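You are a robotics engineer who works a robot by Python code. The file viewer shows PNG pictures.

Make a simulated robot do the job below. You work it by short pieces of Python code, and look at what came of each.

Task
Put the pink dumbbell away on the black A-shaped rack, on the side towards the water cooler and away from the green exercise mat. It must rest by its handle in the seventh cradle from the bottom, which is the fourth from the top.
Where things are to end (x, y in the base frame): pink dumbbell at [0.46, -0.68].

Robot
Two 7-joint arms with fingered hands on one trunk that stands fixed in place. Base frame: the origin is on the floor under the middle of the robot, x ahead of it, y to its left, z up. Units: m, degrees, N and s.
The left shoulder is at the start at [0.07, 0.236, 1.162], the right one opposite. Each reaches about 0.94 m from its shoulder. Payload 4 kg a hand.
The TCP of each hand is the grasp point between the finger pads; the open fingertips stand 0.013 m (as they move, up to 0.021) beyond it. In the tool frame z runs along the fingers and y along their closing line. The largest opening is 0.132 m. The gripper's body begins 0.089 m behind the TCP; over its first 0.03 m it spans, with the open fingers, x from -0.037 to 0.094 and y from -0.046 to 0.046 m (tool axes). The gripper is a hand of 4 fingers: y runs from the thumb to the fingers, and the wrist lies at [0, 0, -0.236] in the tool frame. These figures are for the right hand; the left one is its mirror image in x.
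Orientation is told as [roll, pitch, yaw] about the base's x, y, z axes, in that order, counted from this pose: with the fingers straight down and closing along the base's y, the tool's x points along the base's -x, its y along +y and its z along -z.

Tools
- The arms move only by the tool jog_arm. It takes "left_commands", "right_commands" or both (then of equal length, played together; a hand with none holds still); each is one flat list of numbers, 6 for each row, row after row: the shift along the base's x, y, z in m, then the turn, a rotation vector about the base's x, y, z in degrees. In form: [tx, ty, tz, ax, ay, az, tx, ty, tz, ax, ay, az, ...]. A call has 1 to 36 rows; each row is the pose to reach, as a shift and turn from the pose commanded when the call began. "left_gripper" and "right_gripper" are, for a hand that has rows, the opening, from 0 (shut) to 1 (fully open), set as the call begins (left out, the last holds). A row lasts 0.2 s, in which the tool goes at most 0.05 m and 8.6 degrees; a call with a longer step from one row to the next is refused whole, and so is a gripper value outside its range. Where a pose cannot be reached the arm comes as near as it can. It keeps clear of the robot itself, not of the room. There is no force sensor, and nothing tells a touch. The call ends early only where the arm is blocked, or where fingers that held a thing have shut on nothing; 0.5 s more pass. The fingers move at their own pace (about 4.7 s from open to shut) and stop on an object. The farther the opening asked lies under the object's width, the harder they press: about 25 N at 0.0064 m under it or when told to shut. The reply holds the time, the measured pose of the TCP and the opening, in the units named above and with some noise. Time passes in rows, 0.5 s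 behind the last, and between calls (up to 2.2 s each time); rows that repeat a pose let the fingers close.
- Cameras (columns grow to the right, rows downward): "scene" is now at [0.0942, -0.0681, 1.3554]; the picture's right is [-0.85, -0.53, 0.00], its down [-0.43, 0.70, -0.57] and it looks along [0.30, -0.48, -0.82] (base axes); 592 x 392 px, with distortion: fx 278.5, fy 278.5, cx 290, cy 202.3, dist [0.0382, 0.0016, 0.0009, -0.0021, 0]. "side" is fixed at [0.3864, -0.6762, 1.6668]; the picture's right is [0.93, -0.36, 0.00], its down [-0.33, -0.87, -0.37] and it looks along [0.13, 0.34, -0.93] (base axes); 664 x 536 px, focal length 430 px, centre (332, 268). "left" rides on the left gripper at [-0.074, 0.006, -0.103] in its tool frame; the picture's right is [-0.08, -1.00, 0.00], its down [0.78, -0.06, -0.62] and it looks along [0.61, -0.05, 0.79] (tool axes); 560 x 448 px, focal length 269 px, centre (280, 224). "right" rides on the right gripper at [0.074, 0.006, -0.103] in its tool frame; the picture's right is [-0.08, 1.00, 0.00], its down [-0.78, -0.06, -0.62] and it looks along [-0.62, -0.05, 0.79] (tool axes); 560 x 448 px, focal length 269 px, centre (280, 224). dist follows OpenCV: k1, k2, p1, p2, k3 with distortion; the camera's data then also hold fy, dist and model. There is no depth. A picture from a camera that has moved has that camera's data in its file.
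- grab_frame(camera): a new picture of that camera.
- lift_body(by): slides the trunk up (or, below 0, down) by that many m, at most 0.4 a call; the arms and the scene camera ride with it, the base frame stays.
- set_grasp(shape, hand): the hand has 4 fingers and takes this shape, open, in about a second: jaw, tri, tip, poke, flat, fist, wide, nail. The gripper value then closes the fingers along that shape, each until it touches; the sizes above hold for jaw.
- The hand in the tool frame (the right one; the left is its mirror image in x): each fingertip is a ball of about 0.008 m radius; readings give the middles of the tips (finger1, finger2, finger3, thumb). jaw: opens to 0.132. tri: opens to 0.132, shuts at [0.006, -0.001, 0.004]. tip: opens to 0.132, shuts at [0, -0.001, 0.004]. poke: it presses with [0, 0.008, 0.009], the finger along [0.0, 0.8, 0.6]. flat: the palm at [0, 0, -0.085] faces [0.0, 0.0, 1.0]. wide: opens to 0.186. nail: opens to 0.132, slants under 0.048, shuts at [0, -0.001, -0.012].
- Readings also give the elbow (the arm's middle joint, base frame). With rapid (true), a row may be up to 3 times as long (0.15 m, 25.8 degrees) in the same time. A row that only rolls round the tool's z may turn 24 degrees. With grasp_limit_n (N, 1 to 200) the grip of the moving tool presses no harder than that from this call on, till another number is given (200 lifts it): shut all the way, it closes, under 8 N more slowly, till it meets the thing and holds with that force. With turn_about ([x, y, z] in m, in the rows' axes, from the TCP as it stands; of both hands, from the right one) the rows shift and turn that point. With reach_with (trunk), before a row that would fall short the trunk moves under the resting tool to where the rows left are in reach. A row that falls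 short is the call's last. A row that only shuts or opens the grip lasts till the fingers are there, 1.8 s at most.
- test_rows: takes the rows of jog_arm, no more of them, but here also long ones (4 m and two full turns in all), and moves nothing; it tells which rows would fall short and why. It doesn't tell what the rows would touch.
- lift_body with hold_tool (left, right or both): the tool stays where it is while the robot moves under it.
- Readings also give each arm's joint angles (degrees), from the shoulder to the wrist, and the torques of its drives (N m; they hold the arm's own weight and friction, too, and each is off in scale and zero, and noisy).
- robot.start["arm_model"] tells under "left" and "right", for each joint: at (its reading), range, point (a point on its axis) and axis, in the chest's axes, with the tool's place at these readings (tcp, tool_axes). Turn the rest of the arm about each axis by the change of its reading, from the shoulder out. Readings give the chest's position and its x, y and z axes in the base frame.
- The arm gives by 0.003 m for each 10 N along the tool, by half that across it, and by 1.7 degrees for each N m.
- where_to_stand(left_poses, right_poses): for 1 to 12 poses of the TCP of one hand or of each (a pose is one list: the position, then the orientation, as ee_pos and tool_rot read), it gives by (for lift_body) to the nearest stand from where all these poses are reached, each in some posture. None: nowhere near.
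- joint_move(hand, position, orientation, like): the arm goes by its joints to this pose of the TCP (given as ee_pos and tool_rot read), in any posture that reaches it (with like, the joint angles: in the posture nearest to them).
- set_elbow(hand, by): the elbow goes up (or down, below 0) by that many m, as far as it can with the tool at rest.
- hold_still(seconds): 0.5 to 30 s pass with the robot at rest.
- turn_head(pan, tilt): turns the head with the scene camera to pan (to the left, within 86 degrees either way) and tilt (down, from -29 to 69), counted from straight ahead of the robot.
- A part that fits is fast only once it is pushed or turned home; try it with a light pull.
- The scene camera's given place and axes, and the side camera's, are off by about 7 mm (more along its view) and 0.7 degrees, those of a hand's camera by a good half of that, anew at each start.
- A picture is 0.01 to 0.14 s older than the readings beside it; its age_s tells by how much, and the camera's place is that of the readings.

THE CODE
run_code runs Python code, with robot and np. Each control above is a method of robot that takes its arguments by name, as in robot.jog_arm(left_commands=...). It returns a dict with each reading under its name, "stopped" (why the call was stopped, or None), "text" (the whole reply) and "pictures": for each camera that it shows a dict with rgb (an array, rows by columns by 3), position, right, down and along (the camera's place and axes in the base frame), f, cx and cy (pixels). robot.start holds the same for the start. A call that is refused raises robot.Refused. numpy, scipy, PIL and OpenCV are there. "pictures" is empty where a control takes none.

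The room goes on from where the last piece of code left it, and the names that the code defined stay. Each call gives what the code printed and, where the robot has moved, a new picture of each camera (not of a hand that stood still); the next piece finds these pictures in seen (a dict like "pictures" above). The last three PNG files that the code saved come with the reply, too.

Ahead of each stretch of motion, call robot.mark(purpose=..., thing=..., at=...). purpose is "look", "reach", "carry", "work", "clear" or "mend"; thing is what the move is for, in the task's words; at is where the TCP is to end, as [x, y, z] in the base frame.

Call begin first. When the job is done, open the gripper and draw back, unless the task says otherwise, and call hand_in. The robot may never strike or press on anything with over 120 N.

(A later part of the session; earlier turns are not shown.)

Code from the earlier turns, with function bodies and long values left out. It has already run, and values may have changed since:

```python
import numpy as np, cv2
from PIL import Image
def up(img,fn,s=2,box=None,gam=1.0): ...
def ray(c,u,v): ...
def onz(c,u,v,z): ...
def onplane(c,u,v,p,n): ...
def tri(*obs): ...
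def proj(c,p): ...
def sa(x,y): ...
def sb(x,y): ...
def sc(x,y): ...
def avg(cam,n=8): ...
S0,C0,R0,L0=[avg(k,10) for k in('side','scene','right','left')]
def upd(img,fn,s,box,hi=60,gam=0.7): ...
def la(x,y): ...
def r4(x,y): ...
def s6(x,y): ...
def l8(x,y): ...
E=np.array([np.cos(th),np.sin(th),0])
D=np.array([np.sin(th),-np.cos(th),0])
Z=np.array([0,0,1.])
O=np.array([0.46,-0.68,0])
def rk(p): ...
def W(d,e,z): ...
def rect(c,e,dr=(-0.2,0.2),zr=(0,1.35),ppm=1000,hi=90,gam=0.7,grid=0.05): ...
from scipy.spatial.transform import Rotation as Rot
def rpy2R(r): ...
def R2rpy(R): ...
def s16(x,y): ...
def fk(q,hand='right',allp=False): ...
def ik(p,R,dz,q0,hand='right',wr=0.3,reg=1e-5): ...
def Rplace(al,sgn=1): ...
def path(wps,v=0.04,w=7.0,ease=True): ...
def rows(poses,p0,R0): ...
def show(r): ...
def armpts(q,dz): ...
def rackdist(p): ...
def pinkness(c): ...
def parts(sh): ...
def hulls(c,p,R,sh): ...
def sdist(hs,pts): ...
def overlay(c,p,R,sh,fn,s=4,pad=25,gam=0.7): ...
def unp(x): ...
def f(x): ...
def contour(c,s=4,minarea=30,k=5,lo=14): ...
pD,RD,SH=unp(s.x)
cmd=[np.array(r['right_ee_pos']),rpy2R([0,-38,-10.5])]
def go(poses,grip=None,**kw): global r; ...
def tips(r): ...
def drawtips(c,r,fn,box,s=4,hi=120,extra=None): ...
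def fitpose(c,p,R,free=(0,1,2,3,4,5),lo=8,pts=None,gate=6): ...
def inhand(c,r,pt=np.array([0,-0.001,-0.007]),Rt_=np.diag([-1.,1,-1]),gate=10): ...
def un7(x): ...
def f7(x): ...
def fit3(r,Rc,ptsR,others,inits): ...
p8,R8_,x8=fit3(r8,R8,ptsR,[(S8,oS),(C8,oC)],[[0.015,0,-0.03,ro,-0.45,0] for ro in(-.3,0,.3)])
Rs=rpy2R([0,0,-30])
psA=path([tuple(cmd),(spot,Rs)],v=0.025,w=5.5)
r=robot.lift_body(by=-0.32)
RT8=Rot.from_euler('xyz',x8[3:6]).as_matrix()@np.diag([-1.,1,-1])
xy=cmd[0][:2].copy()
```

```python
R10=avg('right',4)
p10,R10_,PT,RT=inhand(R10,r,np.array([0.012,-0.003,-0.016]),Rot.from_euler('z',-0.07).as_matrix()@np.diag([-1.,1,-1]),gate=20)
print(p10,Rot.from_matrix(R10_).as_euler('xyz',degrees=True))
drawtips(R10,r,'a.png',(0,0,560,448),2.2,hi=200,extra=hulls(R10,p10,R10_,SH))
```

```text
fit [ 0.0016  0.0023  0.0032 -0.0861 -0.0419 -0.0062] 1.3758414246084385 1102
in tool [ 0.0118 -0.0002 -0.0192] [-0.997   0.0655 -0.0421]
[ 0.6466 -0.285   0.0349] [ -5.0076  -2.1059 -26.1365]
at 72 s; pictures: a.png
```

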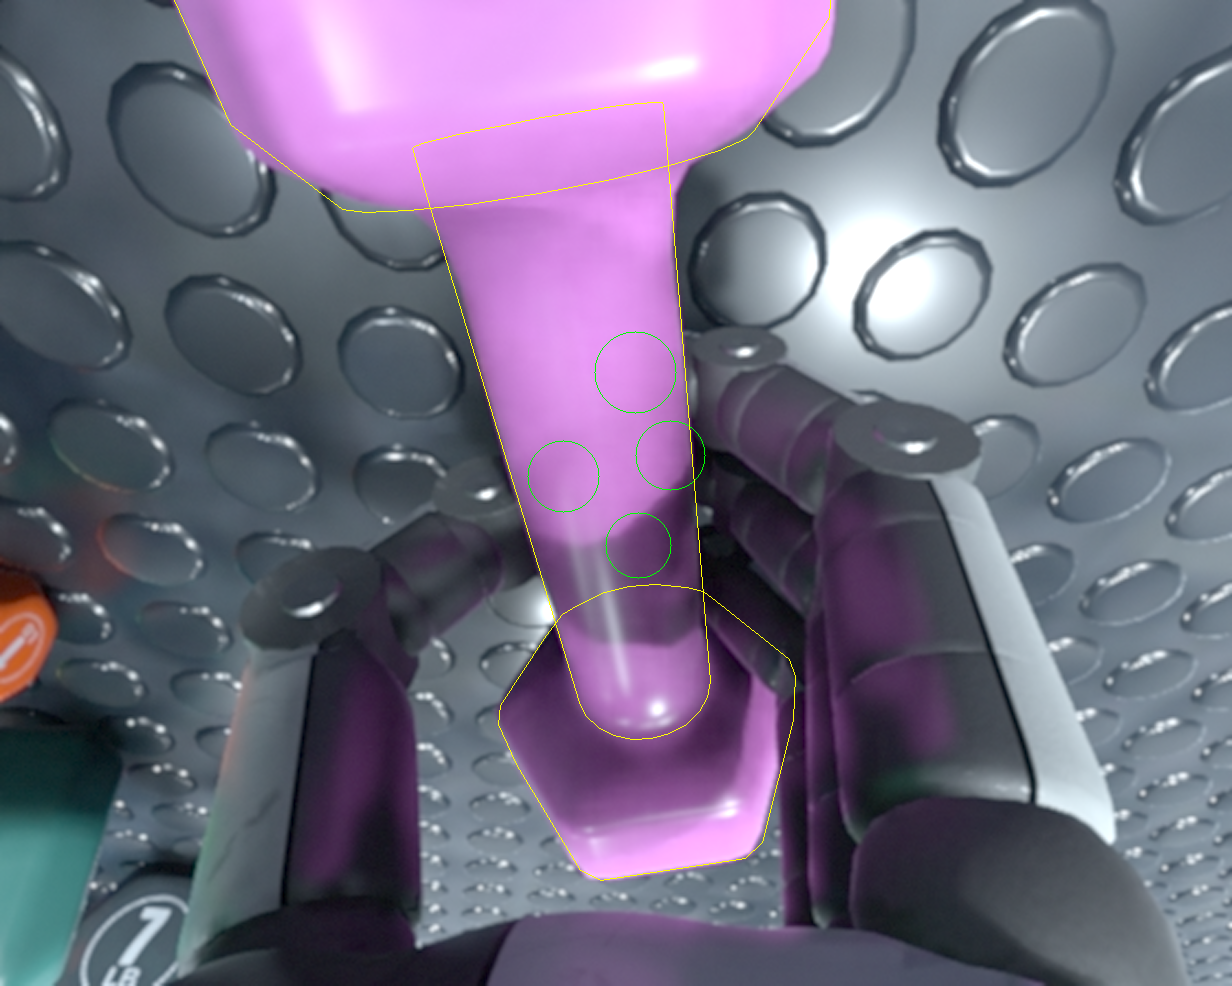

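```python
off=np.array(r['right_ee_pos'])-cmd[0];off[2]=0
Rs2=rpy2R([0,0,-26.5]);g3=np.array([0.6474,-0.2854,0.026])-off
h0=cmd[0].copy()
go([tuple(cmd),((h0+g3)/2,rpy2R([0,0,-28.2])),(g3,Rs2)],0.36);
R11=avg('right',4)
p11,R11_,PT,RT=inhand(R11,r,np.array([0.001,0,-0.006]),gate=15)
print(p11,Rot.from_matrix(R11_).as_euler('xyz',degrees=True))
pf,Rf=fitpose(R11,np.r_[p11[:2],0.0314],Rot.from_euler('z',-26.5,degrees=True).as_matrix(),(0,1,2,5),gate=8);print(pf,Rot.from_matrix(Rf).as_euler('xyz',degrees=True))
drawtips(R11,r,'a.png',(0,0,560,448),2.2,hi=200,extra=hulls(R11,pf,Rf,SH))
```

```text
stopped None
clock 74.1
right_ee_pos [0.6465, -0.285, 0.0274]
right_tool_rot [0.1, -0.1, -26.6]
right_gripper_width 0.0468
right_fingertips [[0.0228, 0.0312, 0.005], [-0.0009, 0.0306, 0.0065], [-0.023, 0.0319, 0.005], [-0.0001, -0.0337, 0.0038]]
right_joint angles [80.5, 23.4, -113.7, 48.3, -63.1, 10.9, 56.0]
right_joint torques [23.62, -0.57, 7.08, -2.23, 0.08, 0.2, -0.07]
right_elbow [0.3945, -0.3501, 0.463]
chest position [0.0023, -0.0009, 0.5282]
trunk travel left (down, up) [-0.007, 0.933]
cmd [ 0.6455 -0.2847  0.026 ] [  0.    0.  -26.5]
fit [ 0.0019 -0.0002 -0.0021 -0.0151 -0.005   0.0492] 0.6569418825497735 883
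in tool [-0.0008  0.0007 -0.0039] [-0.9988  0.0492 -0.0046]
[ 0.6475 -0.2848  0.0313] [ -0.7757  -0.3689 -23.7787]
fit [ 0.0004 -0.0002 -0.0001  0.0475] 0.7115350989280387 663
[ 0.6479 -0.2849  0.0313] [  0.       0.     -23.7784]
at 74 s; pictures: scene, right, side, a.png
```

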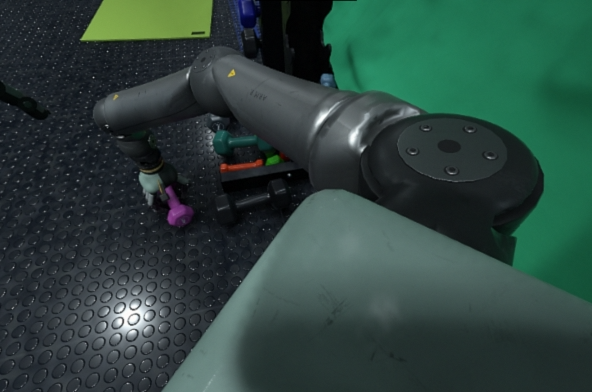

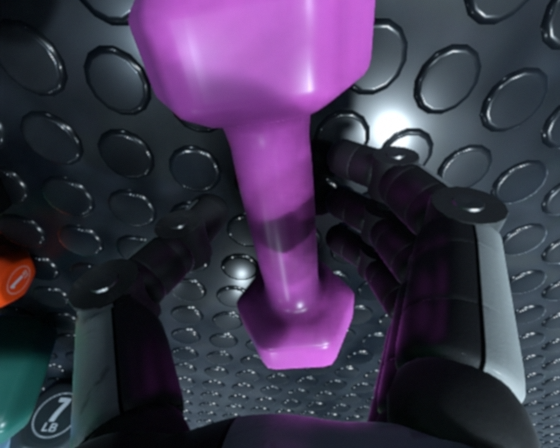

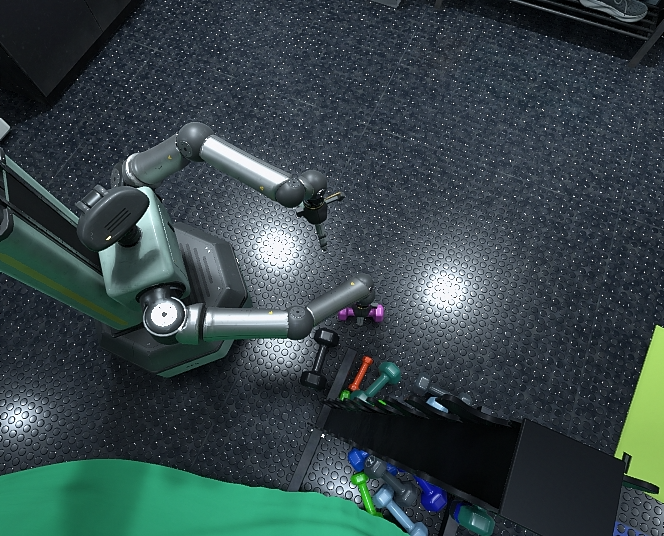

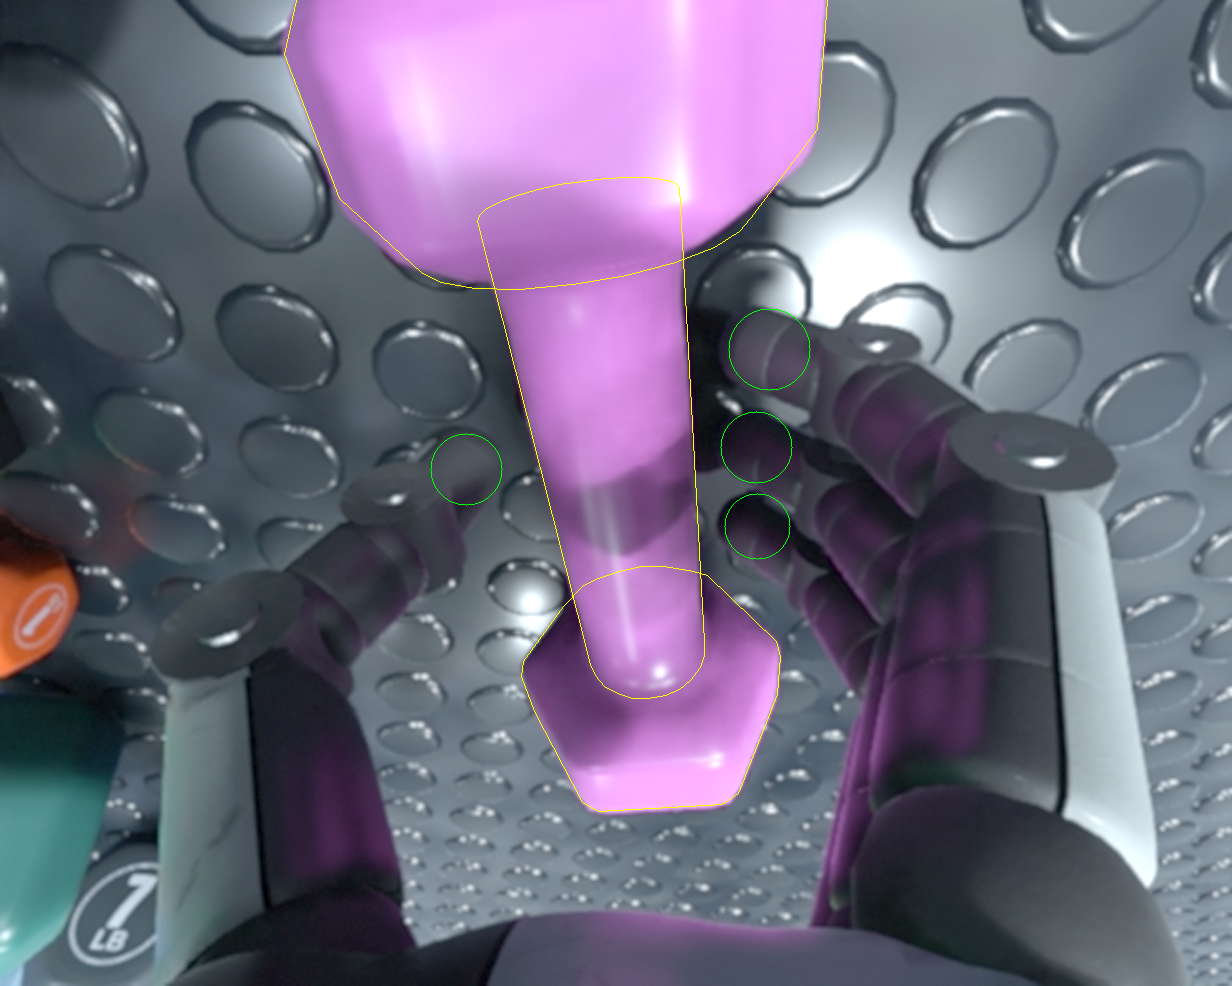

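```python
Rs2=rpy2R([0,0,-24]);g3=cmd[0]+[0.0018,-0.0001,-0.001]
go([(g3,Rs2)]*4,0.09);
```

```text
stopped None
clock 75.9
right_ee_pos [0.649, -0.2846, 0.0237]
right_tool_rot [0.0, 0.1, -24.2]
right_gripper_width 0.0197
right_fingertips [[0.023, 0.0179, 0.0048], [0.0, 0.0172, 0.0048], [-0.0242, 0.0176, 0.0056], [0.0001, -0.0185, 0.0032]]
right_joint angles [80.4, 22.7, -114.5, 47.2, -62.7, 11.8, 53.4]
right_joint torques [29.18, 0.78, 8.46, -3.37, -0.4, 0.21, -0.05]
right_elbow [0.3926, -0.3446, 0.4595]
chest position [0.0035, -0.0015, 0.5282]
trunk travel left (down, up) [-0.007, 0.933]
cmd [ 0.6473 -0.2848  0.025 ] [  0.   0. -24.]
at 76 s; pictures: scene, right, side
```

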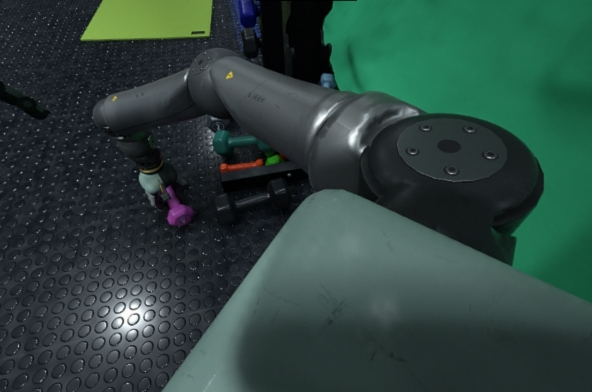

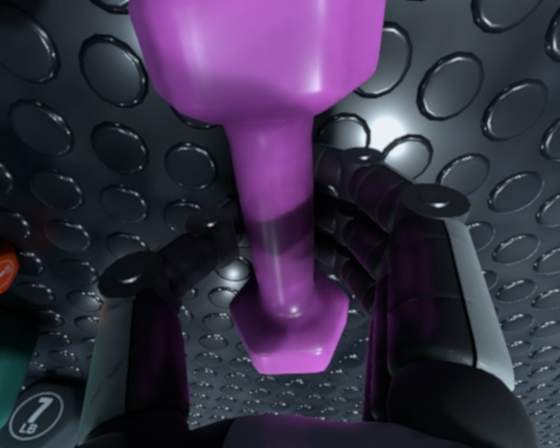

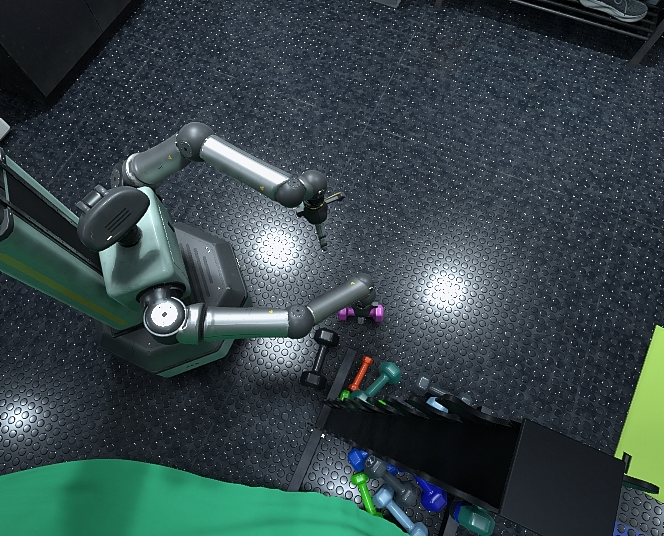

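```python
robot.mark(purpose='carry',thing='pink dumbbell',at=[0.47,-0.695,0.85])
AL=48;Ru=Rplace(AL,-1);h0=cmd[0].copy()
n=19;ps=[]
sm=lambda t:(lambda t:t*t*(3-2*t))(np.clip(t,0,1))
for i in range(1,n+1):
    a=sm(i/9);b=sm((i-2)/(n-2))
    ps.append((h0+np.array([0,0,0.08])*a+np.array([0.01,-0.045,0.005])*b,rpy2R([-(90-AL)*b,0,-24+69.4*b])))
t=robot.test_rows(right_commands=rows(ps+[(W(-0.09,0.1,0.17),Ru),(W(-0.08,-0.003,0.17),Ru),(W(0.015,-0.003,0.125),Ru)],*cmd))['text'];print(t)
assert 'every' in t
go(ps);
R12=avg('right',4)
p12,R12_,PT,RT=inhand(R12,r)
```

```text
every row is in reach
right fingertips at the last pose, as now bent (base frame): [[0.447, -0.703, 0.111], [0.463, -0.687, 0.111], [0.479, -0.67, 0.111], [0.481, -0.704, 0.136]]
stopped None
clock 80.9
right_ee_pos [0.6581, -0.3311, 0.1116]
right_tool_rot [-42.0, 0.1, 45.2]
right_gripper_width 0.015
right_fingertips [[0.0231, 0.0153, 0.005], [-0.0002, 0.0157, 0.0048], [-0.0229, 0.0156, 0.0056], [0.0001, -0.0038, -0.0026]]
right_joint angles [91.8, 28.5, -124.6, 85.7, -67.0, -37.2, 15.8]
right_joint torques [29.86, -1.75, 11.7, -4.02, -0.84, -3.13, -0.11]
right_elbow [0.3902, -0.3802, 0.5217]
chest position [0.0037, -0.0017, 0.5283]
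trunk travel left (down, up) [-0.007, 0.933]
cmd [ 0.6573 -0.3298  0.11  ] [-42.    0.   45.4]
fit [ 0.0033  0.0005 -0.0029  0.1442 -0.0719  0.0431] 1.891805481483111 315
in tool [-0.0027 -0.0005 -0.0035] [-0.9965  0.0378 -0.0747]
at 81 s; pictures: scene, right, side
```

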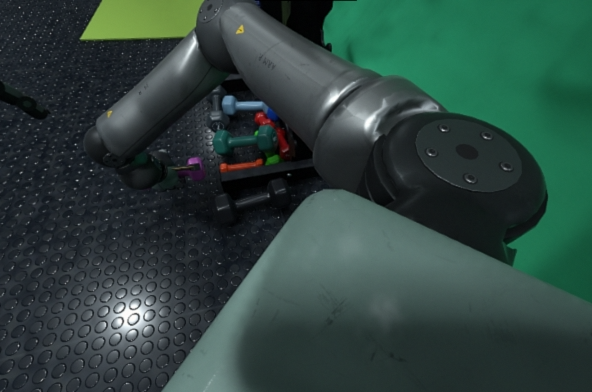

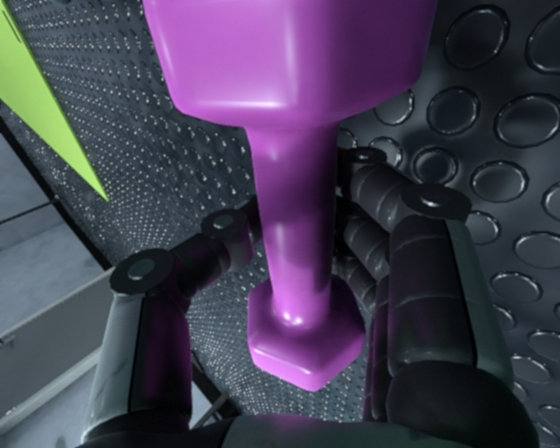

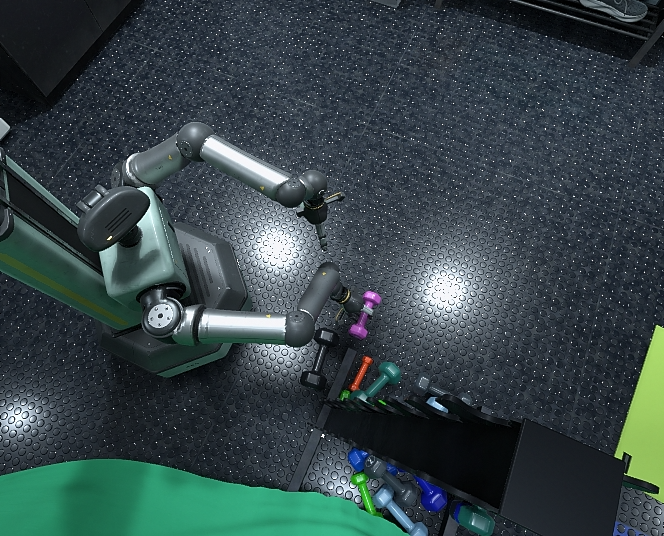

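```python
def inhand2(c,r,pt,ro,pts=None):
    Rt=rpy2R(r['right_tool_rot']);t=np.array(r['right_ee_pos'])
    p,R=t+Rt@np.array(pt),Rt@Rot.from_euler('x',ro).as_matrix()@np.diag([-1.,1,-1])
    for gate in (20,8,4): p,R=fitpose(c,p,R,gate=gate)
    print('in tool',Rt.T@(p-t),Rot.from_matrix(Rt.T@R@np.diag([-1.,1,-1])).as_euler('xyz',degrees=True));return p,R,Rt.T@(p-t),Rt.T@R
R12=avg('right',6);S12=avg('side',6);r12=r
p12,R12_,PT,RT=inhand2(R12,r,[0,0.007,-0.015],0.5)
drawtips(R12,r,'a.png',(0,0,560,448),2.2,hi=200,extra=hulls(R12,p12,R12_,SH))
Rt=rpy2R(r['right_tool_rot']);t=np.array(r['right_ee_pos'])
for nm,uv,x in (('f1 PIP',(434,201),0.034),('f1 DIP',(366,156),0.032),('th PIP',(139,270),0.012),('th DIP',(221,222),0.01)):
    print(nm,Rt.T@(onplane(R12,*uv,t+Rt[:,0]*x,Rt[:,0])-t))
overlay(S12,p12+[0.005,-0.002,0],R12_,SH,'b.png',12,20)
```

```text
fit [ 0.0004 -0.0002 -0.0006 -0.1021 -0.0006  0.0051] 1.9012280133593435 1137
fit [ 0.      0.     -0.      0.0002  0.0002  0.0002] 0.5677859976021153 890
fit [ 0.0002  0.0002 -0.      0.0018  0.0008  0.0004] 0.3125561484456938 680
in tool [-0.0005  0.0071 -0.0142] [34.3802  0.1844 -0.258 ]
f1 PIP [ 0.034   0.0405 -0.0478]
f1 DIP [ 0.032   0.0321 -0.015 ]
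th PIP [ 0.012  -0.0455 -0.0449]
th DIP [ 0.01   -0.0236 -0.0191]
at 81 s; pictures: a.png, b.png
```

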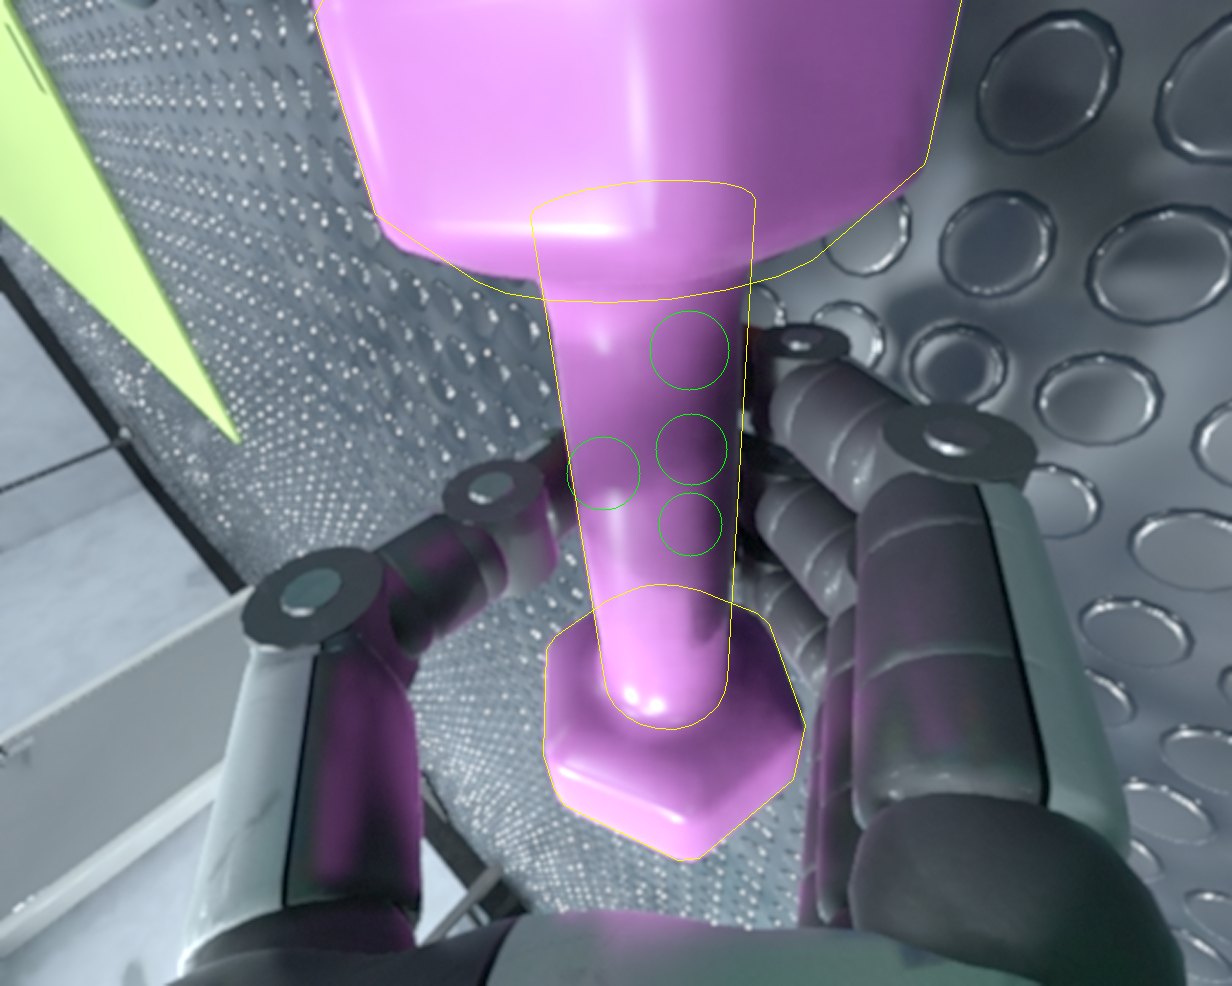

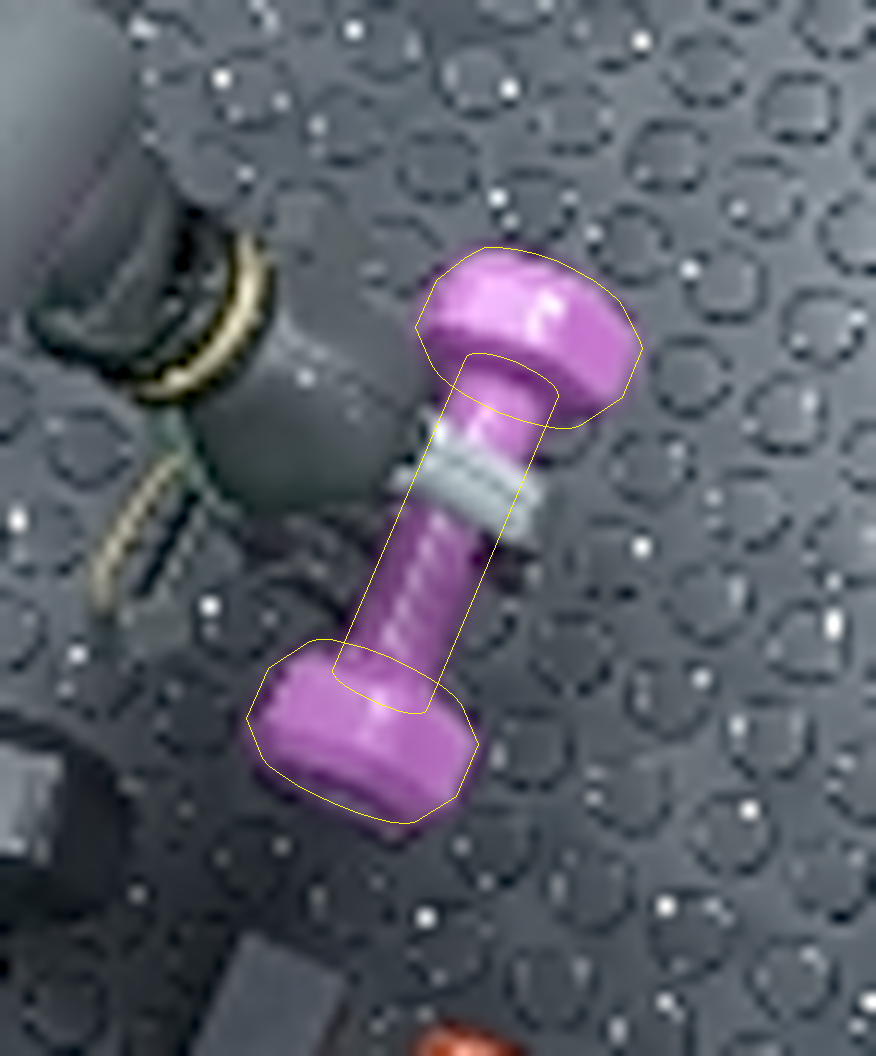

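```python
r=robot.lift_body(by=0.4);print(r['stopped'],r['right_ee_pos'],r['right_fingertips'])
assert not r['stopped']
R13a=avg('right',8);S13a=avg('side',4);r13a=r
r=robot.lift_body(by=0.32);show(r)
cmd[0]=cmd[0]+[0,0,0.72]
R13=avg('right',8);S13=avg('side',6);r13=r
p13,R13_,PT,RT=inhand2(R13,r,PT,0.6)
Image.fromarray(np.hstack([upd(c['rgb'],None,1.5,(0,0,560,448),150,0.55) for c in (R13a,R13)])).save('a.png')
```

```text
None [0.6603, -0.3312, 0.507] [[0.0237, 0.0181, 0.0041], [-0.001, 0.0178, 0.0062], [-0.0232, 0.0184, 0.0047], [-0.0002, -0.0062, -0.0005]]
stopped None
clock 90.8
right_ee_pos [0.6626, -0.3318, 0.8292]
right_tool_rot [-42.5, 0.0, 45.1]
right_gripper_width 0.0157
right_fingertips [[0.0237, 0.0181, 0.0041], [0.0002, 0.0168, 0.0058], [-0.0226, 0.017, 0.0046], [-0.0002, -0.0062, -0.0005]]
right_joint angles [91.4, 28.4, -124.5, 85.6, -67.0, -38.0, 16.2]
right_joint torques [30.86, -0.18, 11.44, -2.36, -1.59, -2.43, -0.05]
right_elbow [0.3904, -0.3804, 1.2374]
chest position [0.0068, -0.0028, 1.2477]
trunk travel left (down, up) [-0.727, 0.213]
fit [-0.0033  0.0007 -0.0008 -0.0593 -0.0285 -0.0223] 1.10833637299244 1040
fit [ 0.0001  0.     -0.      0.0117 -0.0004 -0.0015] 0.9257881185716315 956
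fit [ 0.0001  0.0001  0.      0.0271 -0.0015 -0.0041] 0.7195154501655452 811
in tool [ 0.0012  0.0097 -0.0155] [35.5451 -2.3479  0.2663]
at 91 s; pictures: scene, right, left, side, a.png
```

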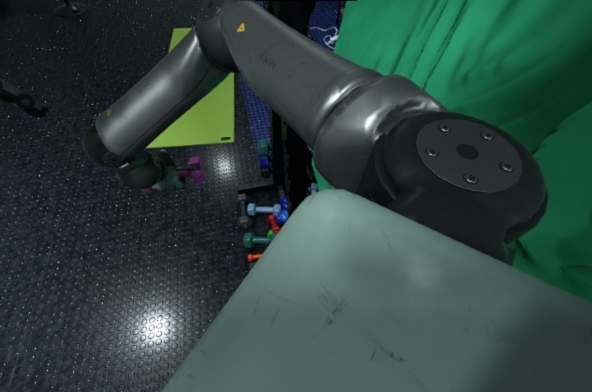

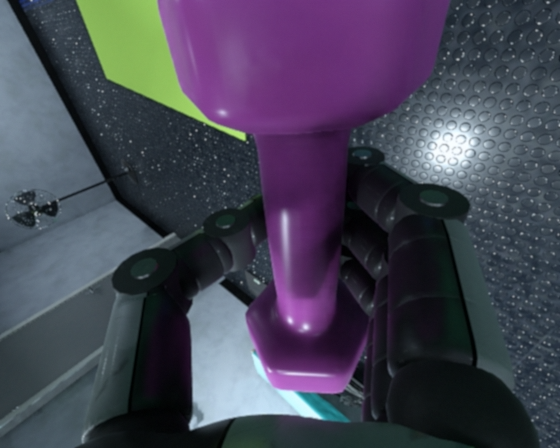

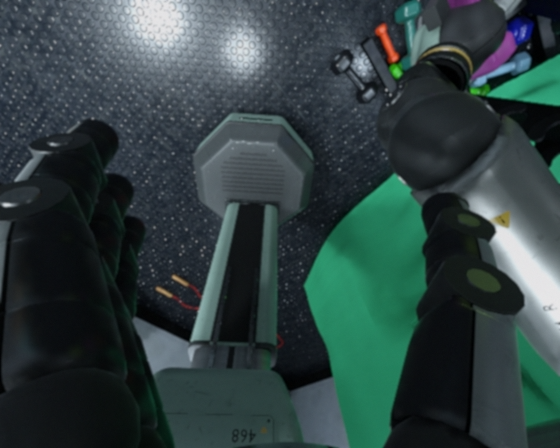

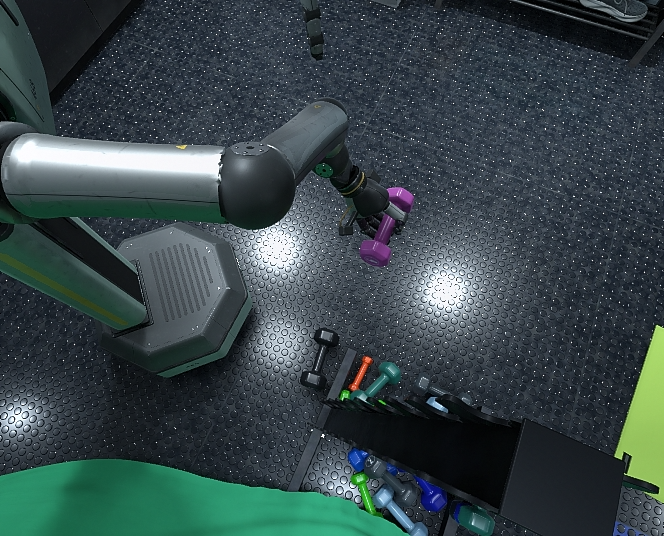

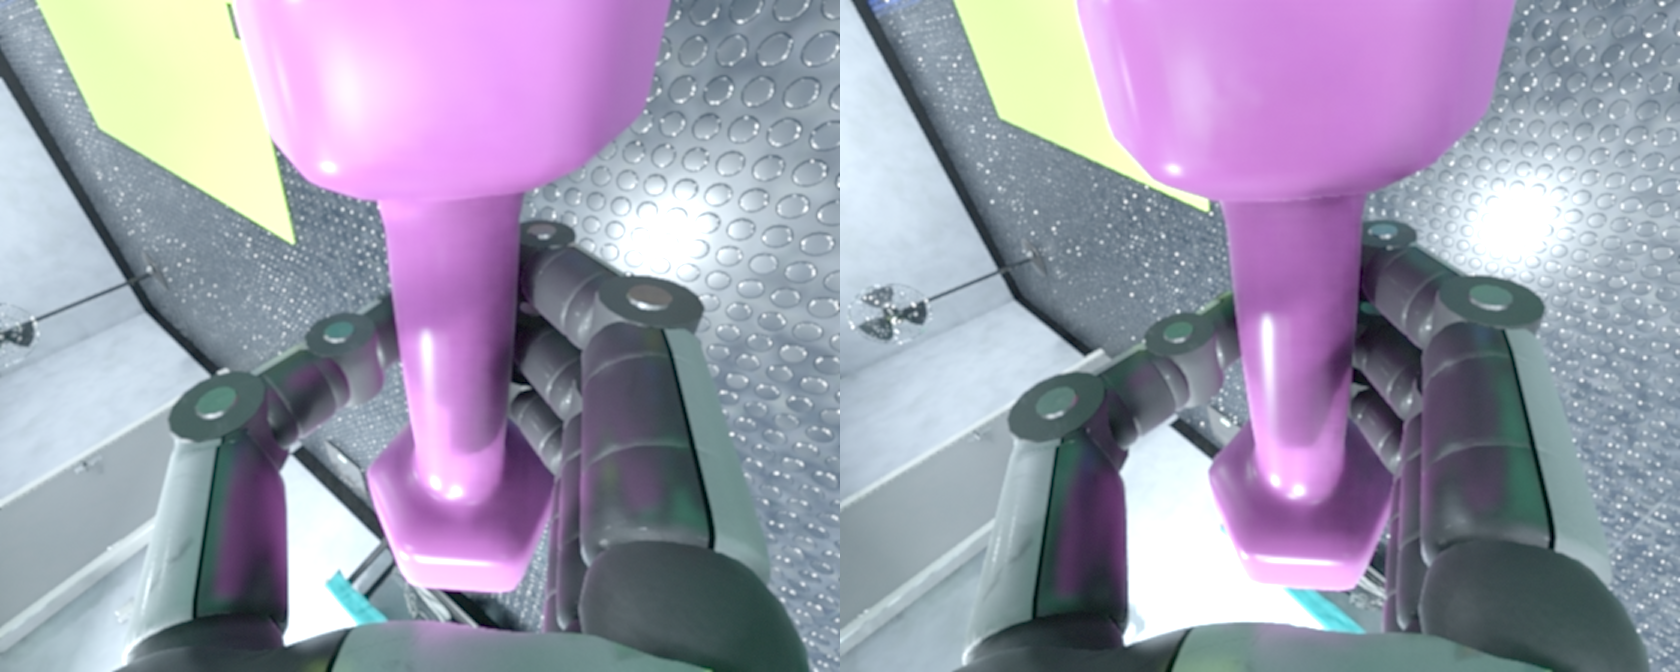

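```python
p13,R13_,PT,RT=inhand2(R13,r,[0,0.010,-0.017],0.0)
def tcp_for(d,e,z,R=None): return W(d,e,z)-(Ru if R is None else R)@PT
off=np.array([0.003,-0.002,0])
ps=path([tuple(cmd),(tcp_for(-0.10,0.14,0.878)-off,Ru),(tcp_for(-0.088,-0.003,0.888)-off,Ru)],v=0.025)
t=robot.test_rows(right_commands=rows(ps+[(tcp_for(0.0,-0.003,0.88),Ru),(tcp_for(0.015,-0.003,0.84),Ru)],*cmd))['text'];print(len(ps),t)
assert 'every' in t
go(ps);
R14=avg('right',10);S14=avg('side',10);C14=avg('scene',8);L14=avg('left',6);r14=r
upd(R14['rgb'],'a.png',2.5,(0,0,560,448),120,0.55)
upd(S14['rgb'],'b.png',5,(270,330,540,530),150,0.55)
```

```text
fit [-0.002  -0.0024 -0.0001  0.1018 -0.0056  0.003 ] 1.0135175479598217 1098
fit [ 0.     -0.     -0.     -0.0017  0.0001 -0.0003] 0.7660764986784985 950
fit [-0.     -0.     -0.     -0.0013 -0.     -0.0001] 0.5536697350651849 825
in tool [ 0.0032  0.0098 -0.0167] [-5.6661 -0.3231 -0.1326]
18 every row is in reach
right fingertips at the last pose, as now bent (base frame): [[0.462, -0.713, 0.82], [0.479, -0.698, 0.82], [0.495, -0.681, 0.82], [0.489, -0.707, 0.841]]
stopped None
clock 95.1
right_ee_pos [0.4101, -0.6317, 0.8843]
right_tool_rot [-42.2, 0.2, 45.3]
right_gripper_width 0.0143
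right_fingertips [[0.0225, 0.0173, 0.0048], [0.0001, 0.0178, 0.0047], [-0.0226, 0.017, 0.0046], [-0.0001, -0.0055, -0.0012]]
right_joint angles [96.8, 107.7, -119.1, 119.9, -38.3, -45.1, -51.7]
right_joint torques [9.93, -3.69, 17.58, 2.57, 3.08, -2.12, 0.0]
right_elbow [-0.0078, -0.5771, 1.2195]
chest position [0.0047, -0.005, 1.2469]
trunk travel left (down, up) [-0.727, 0.213]
cmd [ 0.4077 -0.6291  0.8822] [-42.    0.   45.4]
at 95 s; pictures: scene, right, side, a.png, b.png
```

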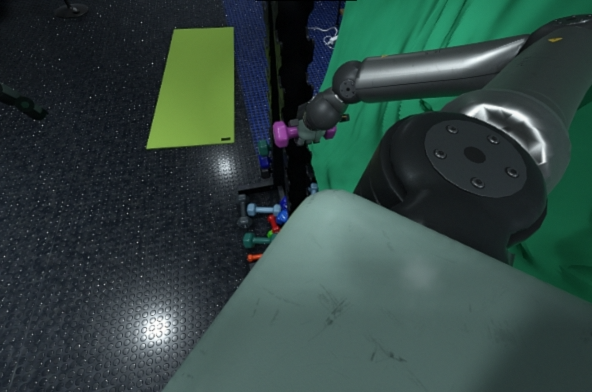

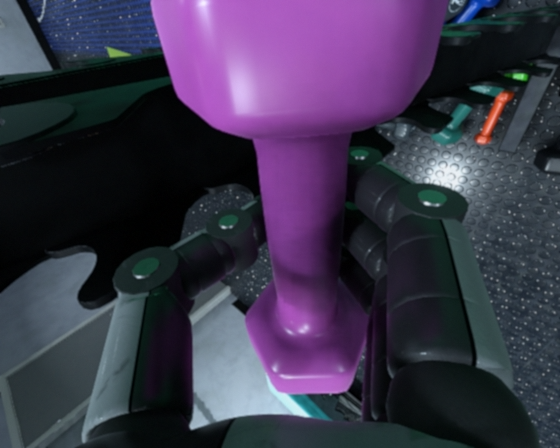

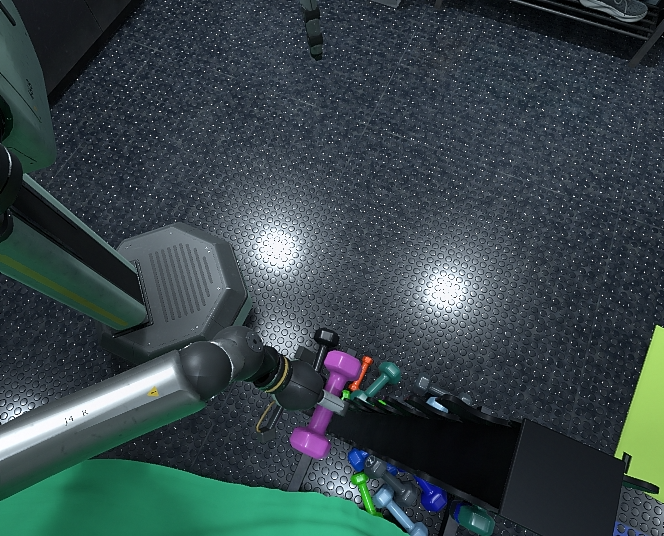

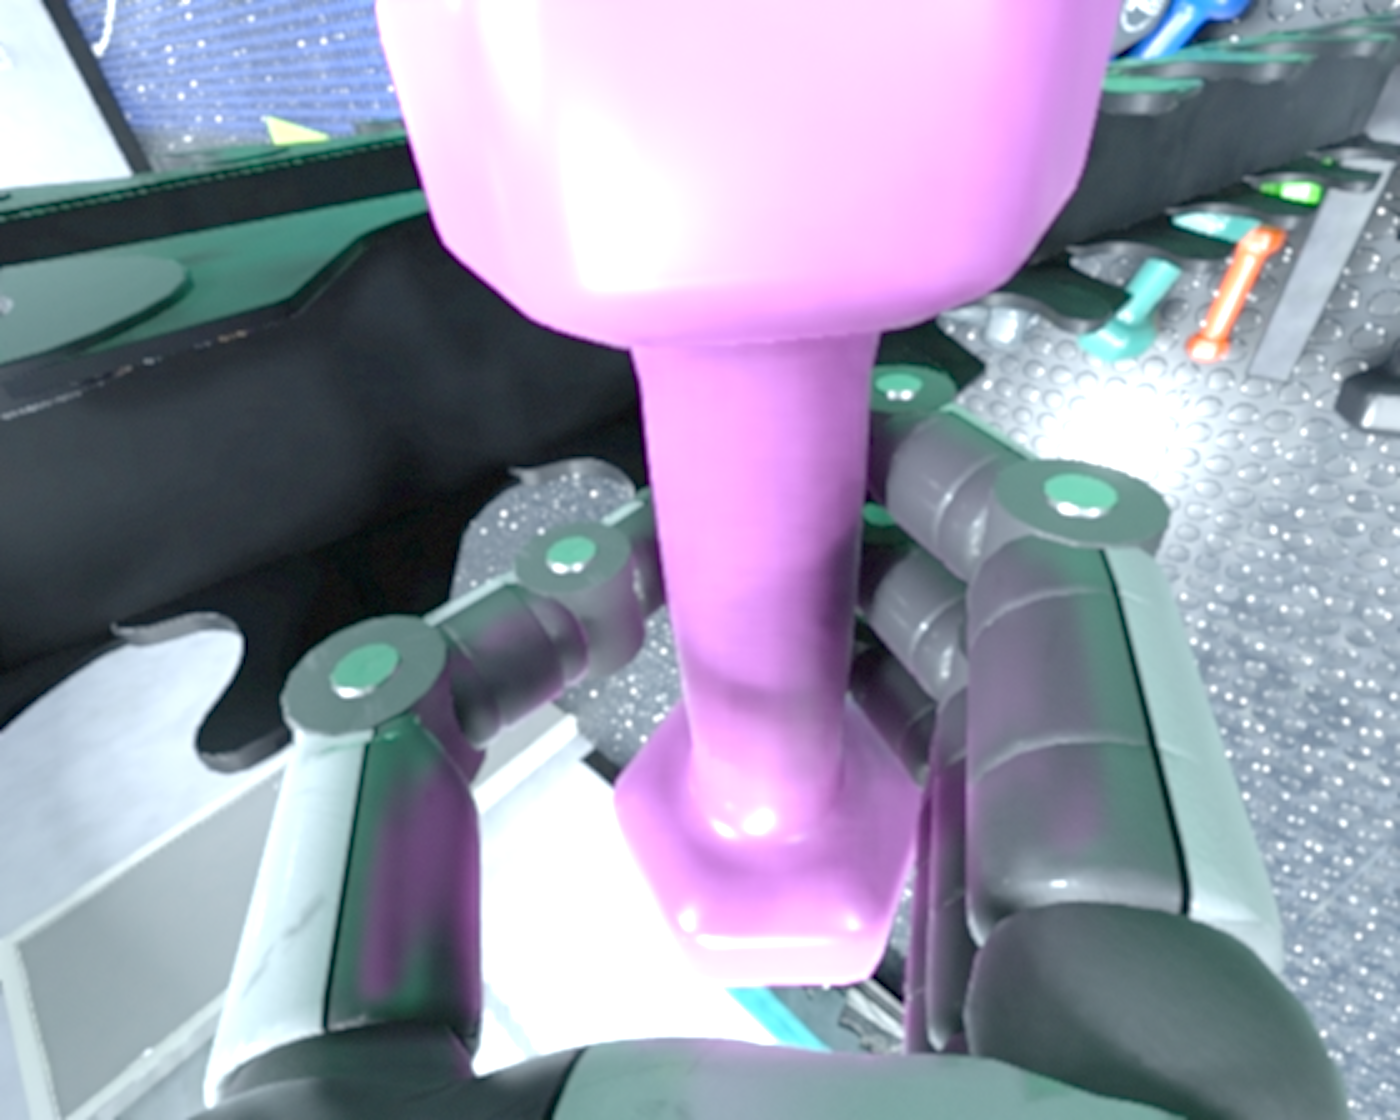

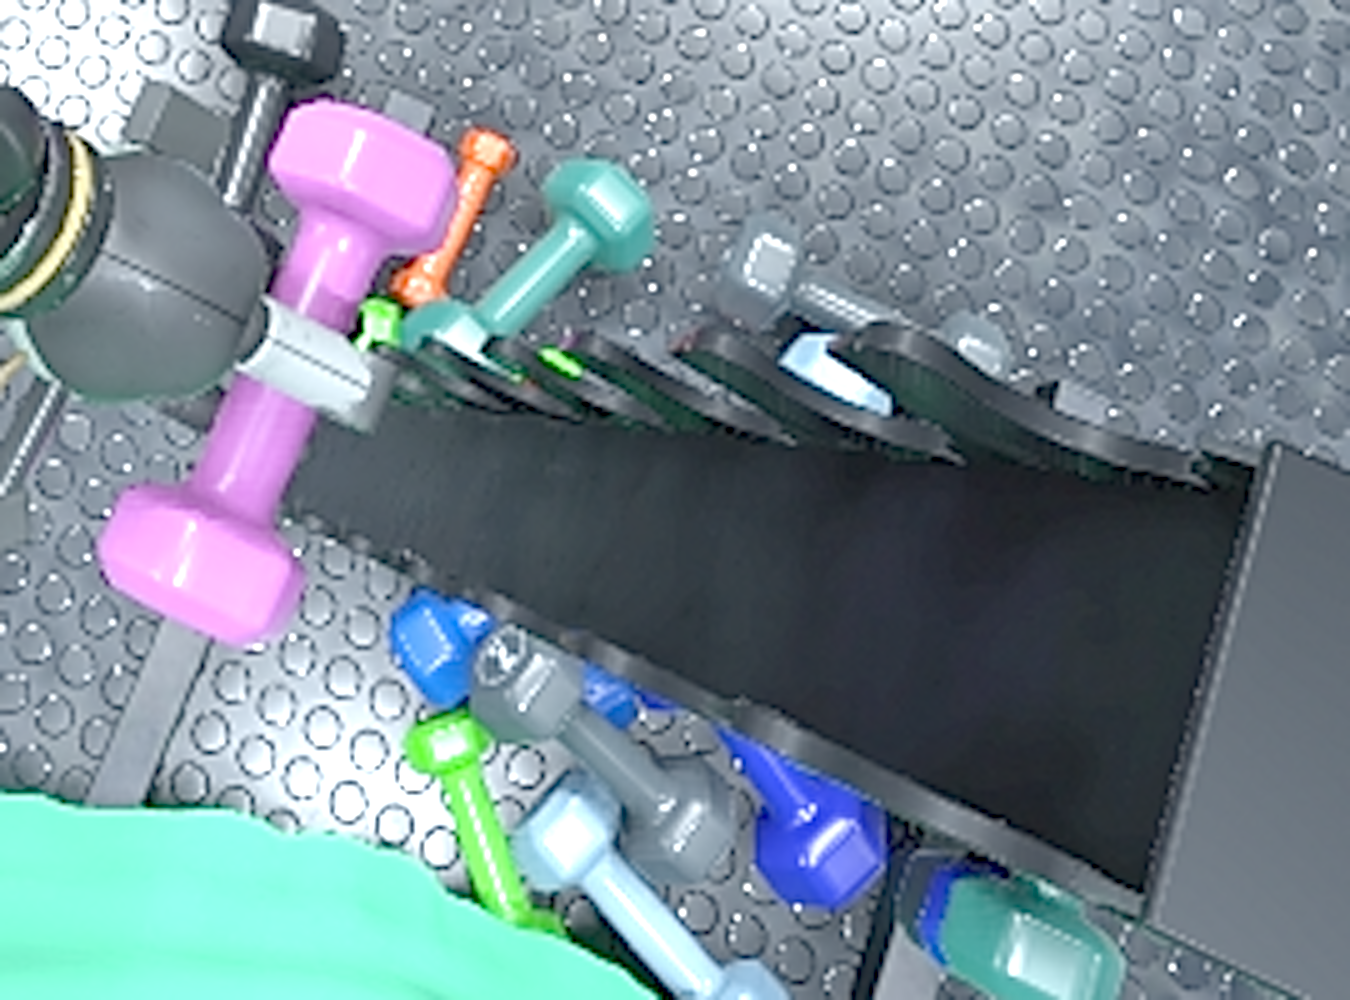

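```python
p14,R14_,PT,RT=inhand2(R14,r14,PT,-0.1)
print('handle centre',rk(p14),'axis',rk(O+R14_[:,0]),'tcp',rk(r14['right_ee_pos']))
pS,RS=fitpose(S14,p14+[0.004,-0.002,0],R14_,(0,1,5),lo=14,gate=4);pS,RS=fitpose(S14,pS,RS,(0,1,5),lo=14,gate=2)
print('side cam sees',rk(pS),rk(O+RS[:,0]));oS=pS-p14
pS2,_=fitpose(S14,pS,RS,(0,1,2,5),lo=14,gate=2);print(rk(pS2))
Sc=dict(S14);Sc['position']=S14['position']-oS
h25=lambda x,y:(R14,(x+.5)/2.5-.5,(y+.5)/2.5-.5)
s5=lambda x,y:(Sc,270+(x+.5)/5-.5,330+(y+.5)/5-.5)
for nm,a,b in (('spike8',(110,627),(796,444)),('spike7',(510,468),(670,429))):
    p,e=tri(h25(*a),s5(*b));print(nm,rk(p),e)
def top(c,z,dr=(-0.2,0.12),er=(-0.12,0.12),ppm=4000,hi=110,gam=0.55):
    ds=np.arange(dr[0],dr[1],1/ppm);es=np.arange(er[1],er[0],-1/ppm);dd,ee=np.meshgrid(ds,es)
    pts=O+dd[...,None]*D+ee[...,None]*E+z*Z
    uv=proj(c,pts.reshape(-1,3)).reshape(dd.shape+(2,)).astype(np.float32)
    a=cv2.remap(c['rgb'].astype(np.float32),uv[...,0],uv[...,1],cv2.INTER_CUBIC)
    a=np.ascontiguousarray((255*np.clip(a/hi,0,1)**gam).astype(np.uint8))
    for e in np.arange(-0.11,0.115,0.01):
        y=int(round((er[1]-e)*ppm));cv2.putText(a,'%.2f'%e,(0,y),0,0.45,(255,0,0),1)
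        for d in np.arange(dr[0],dr[1],0.02): cv2.circle(a,(int(round((d-dr[0])*ppm)),y),3 if abs(d)<1e-6 else 1,(255,0,0),-1)
    return a
Image.fromarray(top(Sc,0.888)).save('a.png');Image.fromarray(top(Sc,0.845)).save('b.png')
kw=dict(dr=(-0.10,0.12),zr=(0.68,1.03),ppm=3400,hi=70,grid=0.01)
Image.fromarray(np.hstack([rect(R14,0.033,**kw),rect(R0,-0.044,**kw)])).save('c.png')
```

```text
fit [ 0.0021  0.0026  0.0006 -0.064   0.0103  0.0056] 0.90895725003287 1101
fit [ 0.     -0.     -0.     -0.0023  0.0003 -0.0008] 0.7433279268815909 910
fit [-0.     -0.     -0.     -0.0005 -0.0002 -0.0001] 0.6193586988852928 787
in tool [-0.0001  0.0096 -0.0174] [-1.9075  0.5769 -0.3109]
handle centre [-0.0883 -0.0005  0.8907] axis [ 0.0045  0.9999 -0.0146] tcp [-0.0694 -0.0006  0.8843]
fit [-0.0029 -0.0011  0.0015] 0.4712688347118217 248
fit [-0.      0.      0.0008] 0.4288195338944547 238
side cam sees [-0.0853 -0.002   0.8907] [ 0.0028  0.9999 -0.0161]
fit [ 0.      0.0001 -0.0019 -0.0008] 0.4290255847458013 238
[-0.0854 -0.0019  0.8888]
spike8 [0.0668 0.0362 0.9719] [0.0007, 0.0007]
spike7 [0.0448 0.0358 0.8591] [0.0002, 0.0002]
at 95 s; pictures: a.png, b.png, c.png
```

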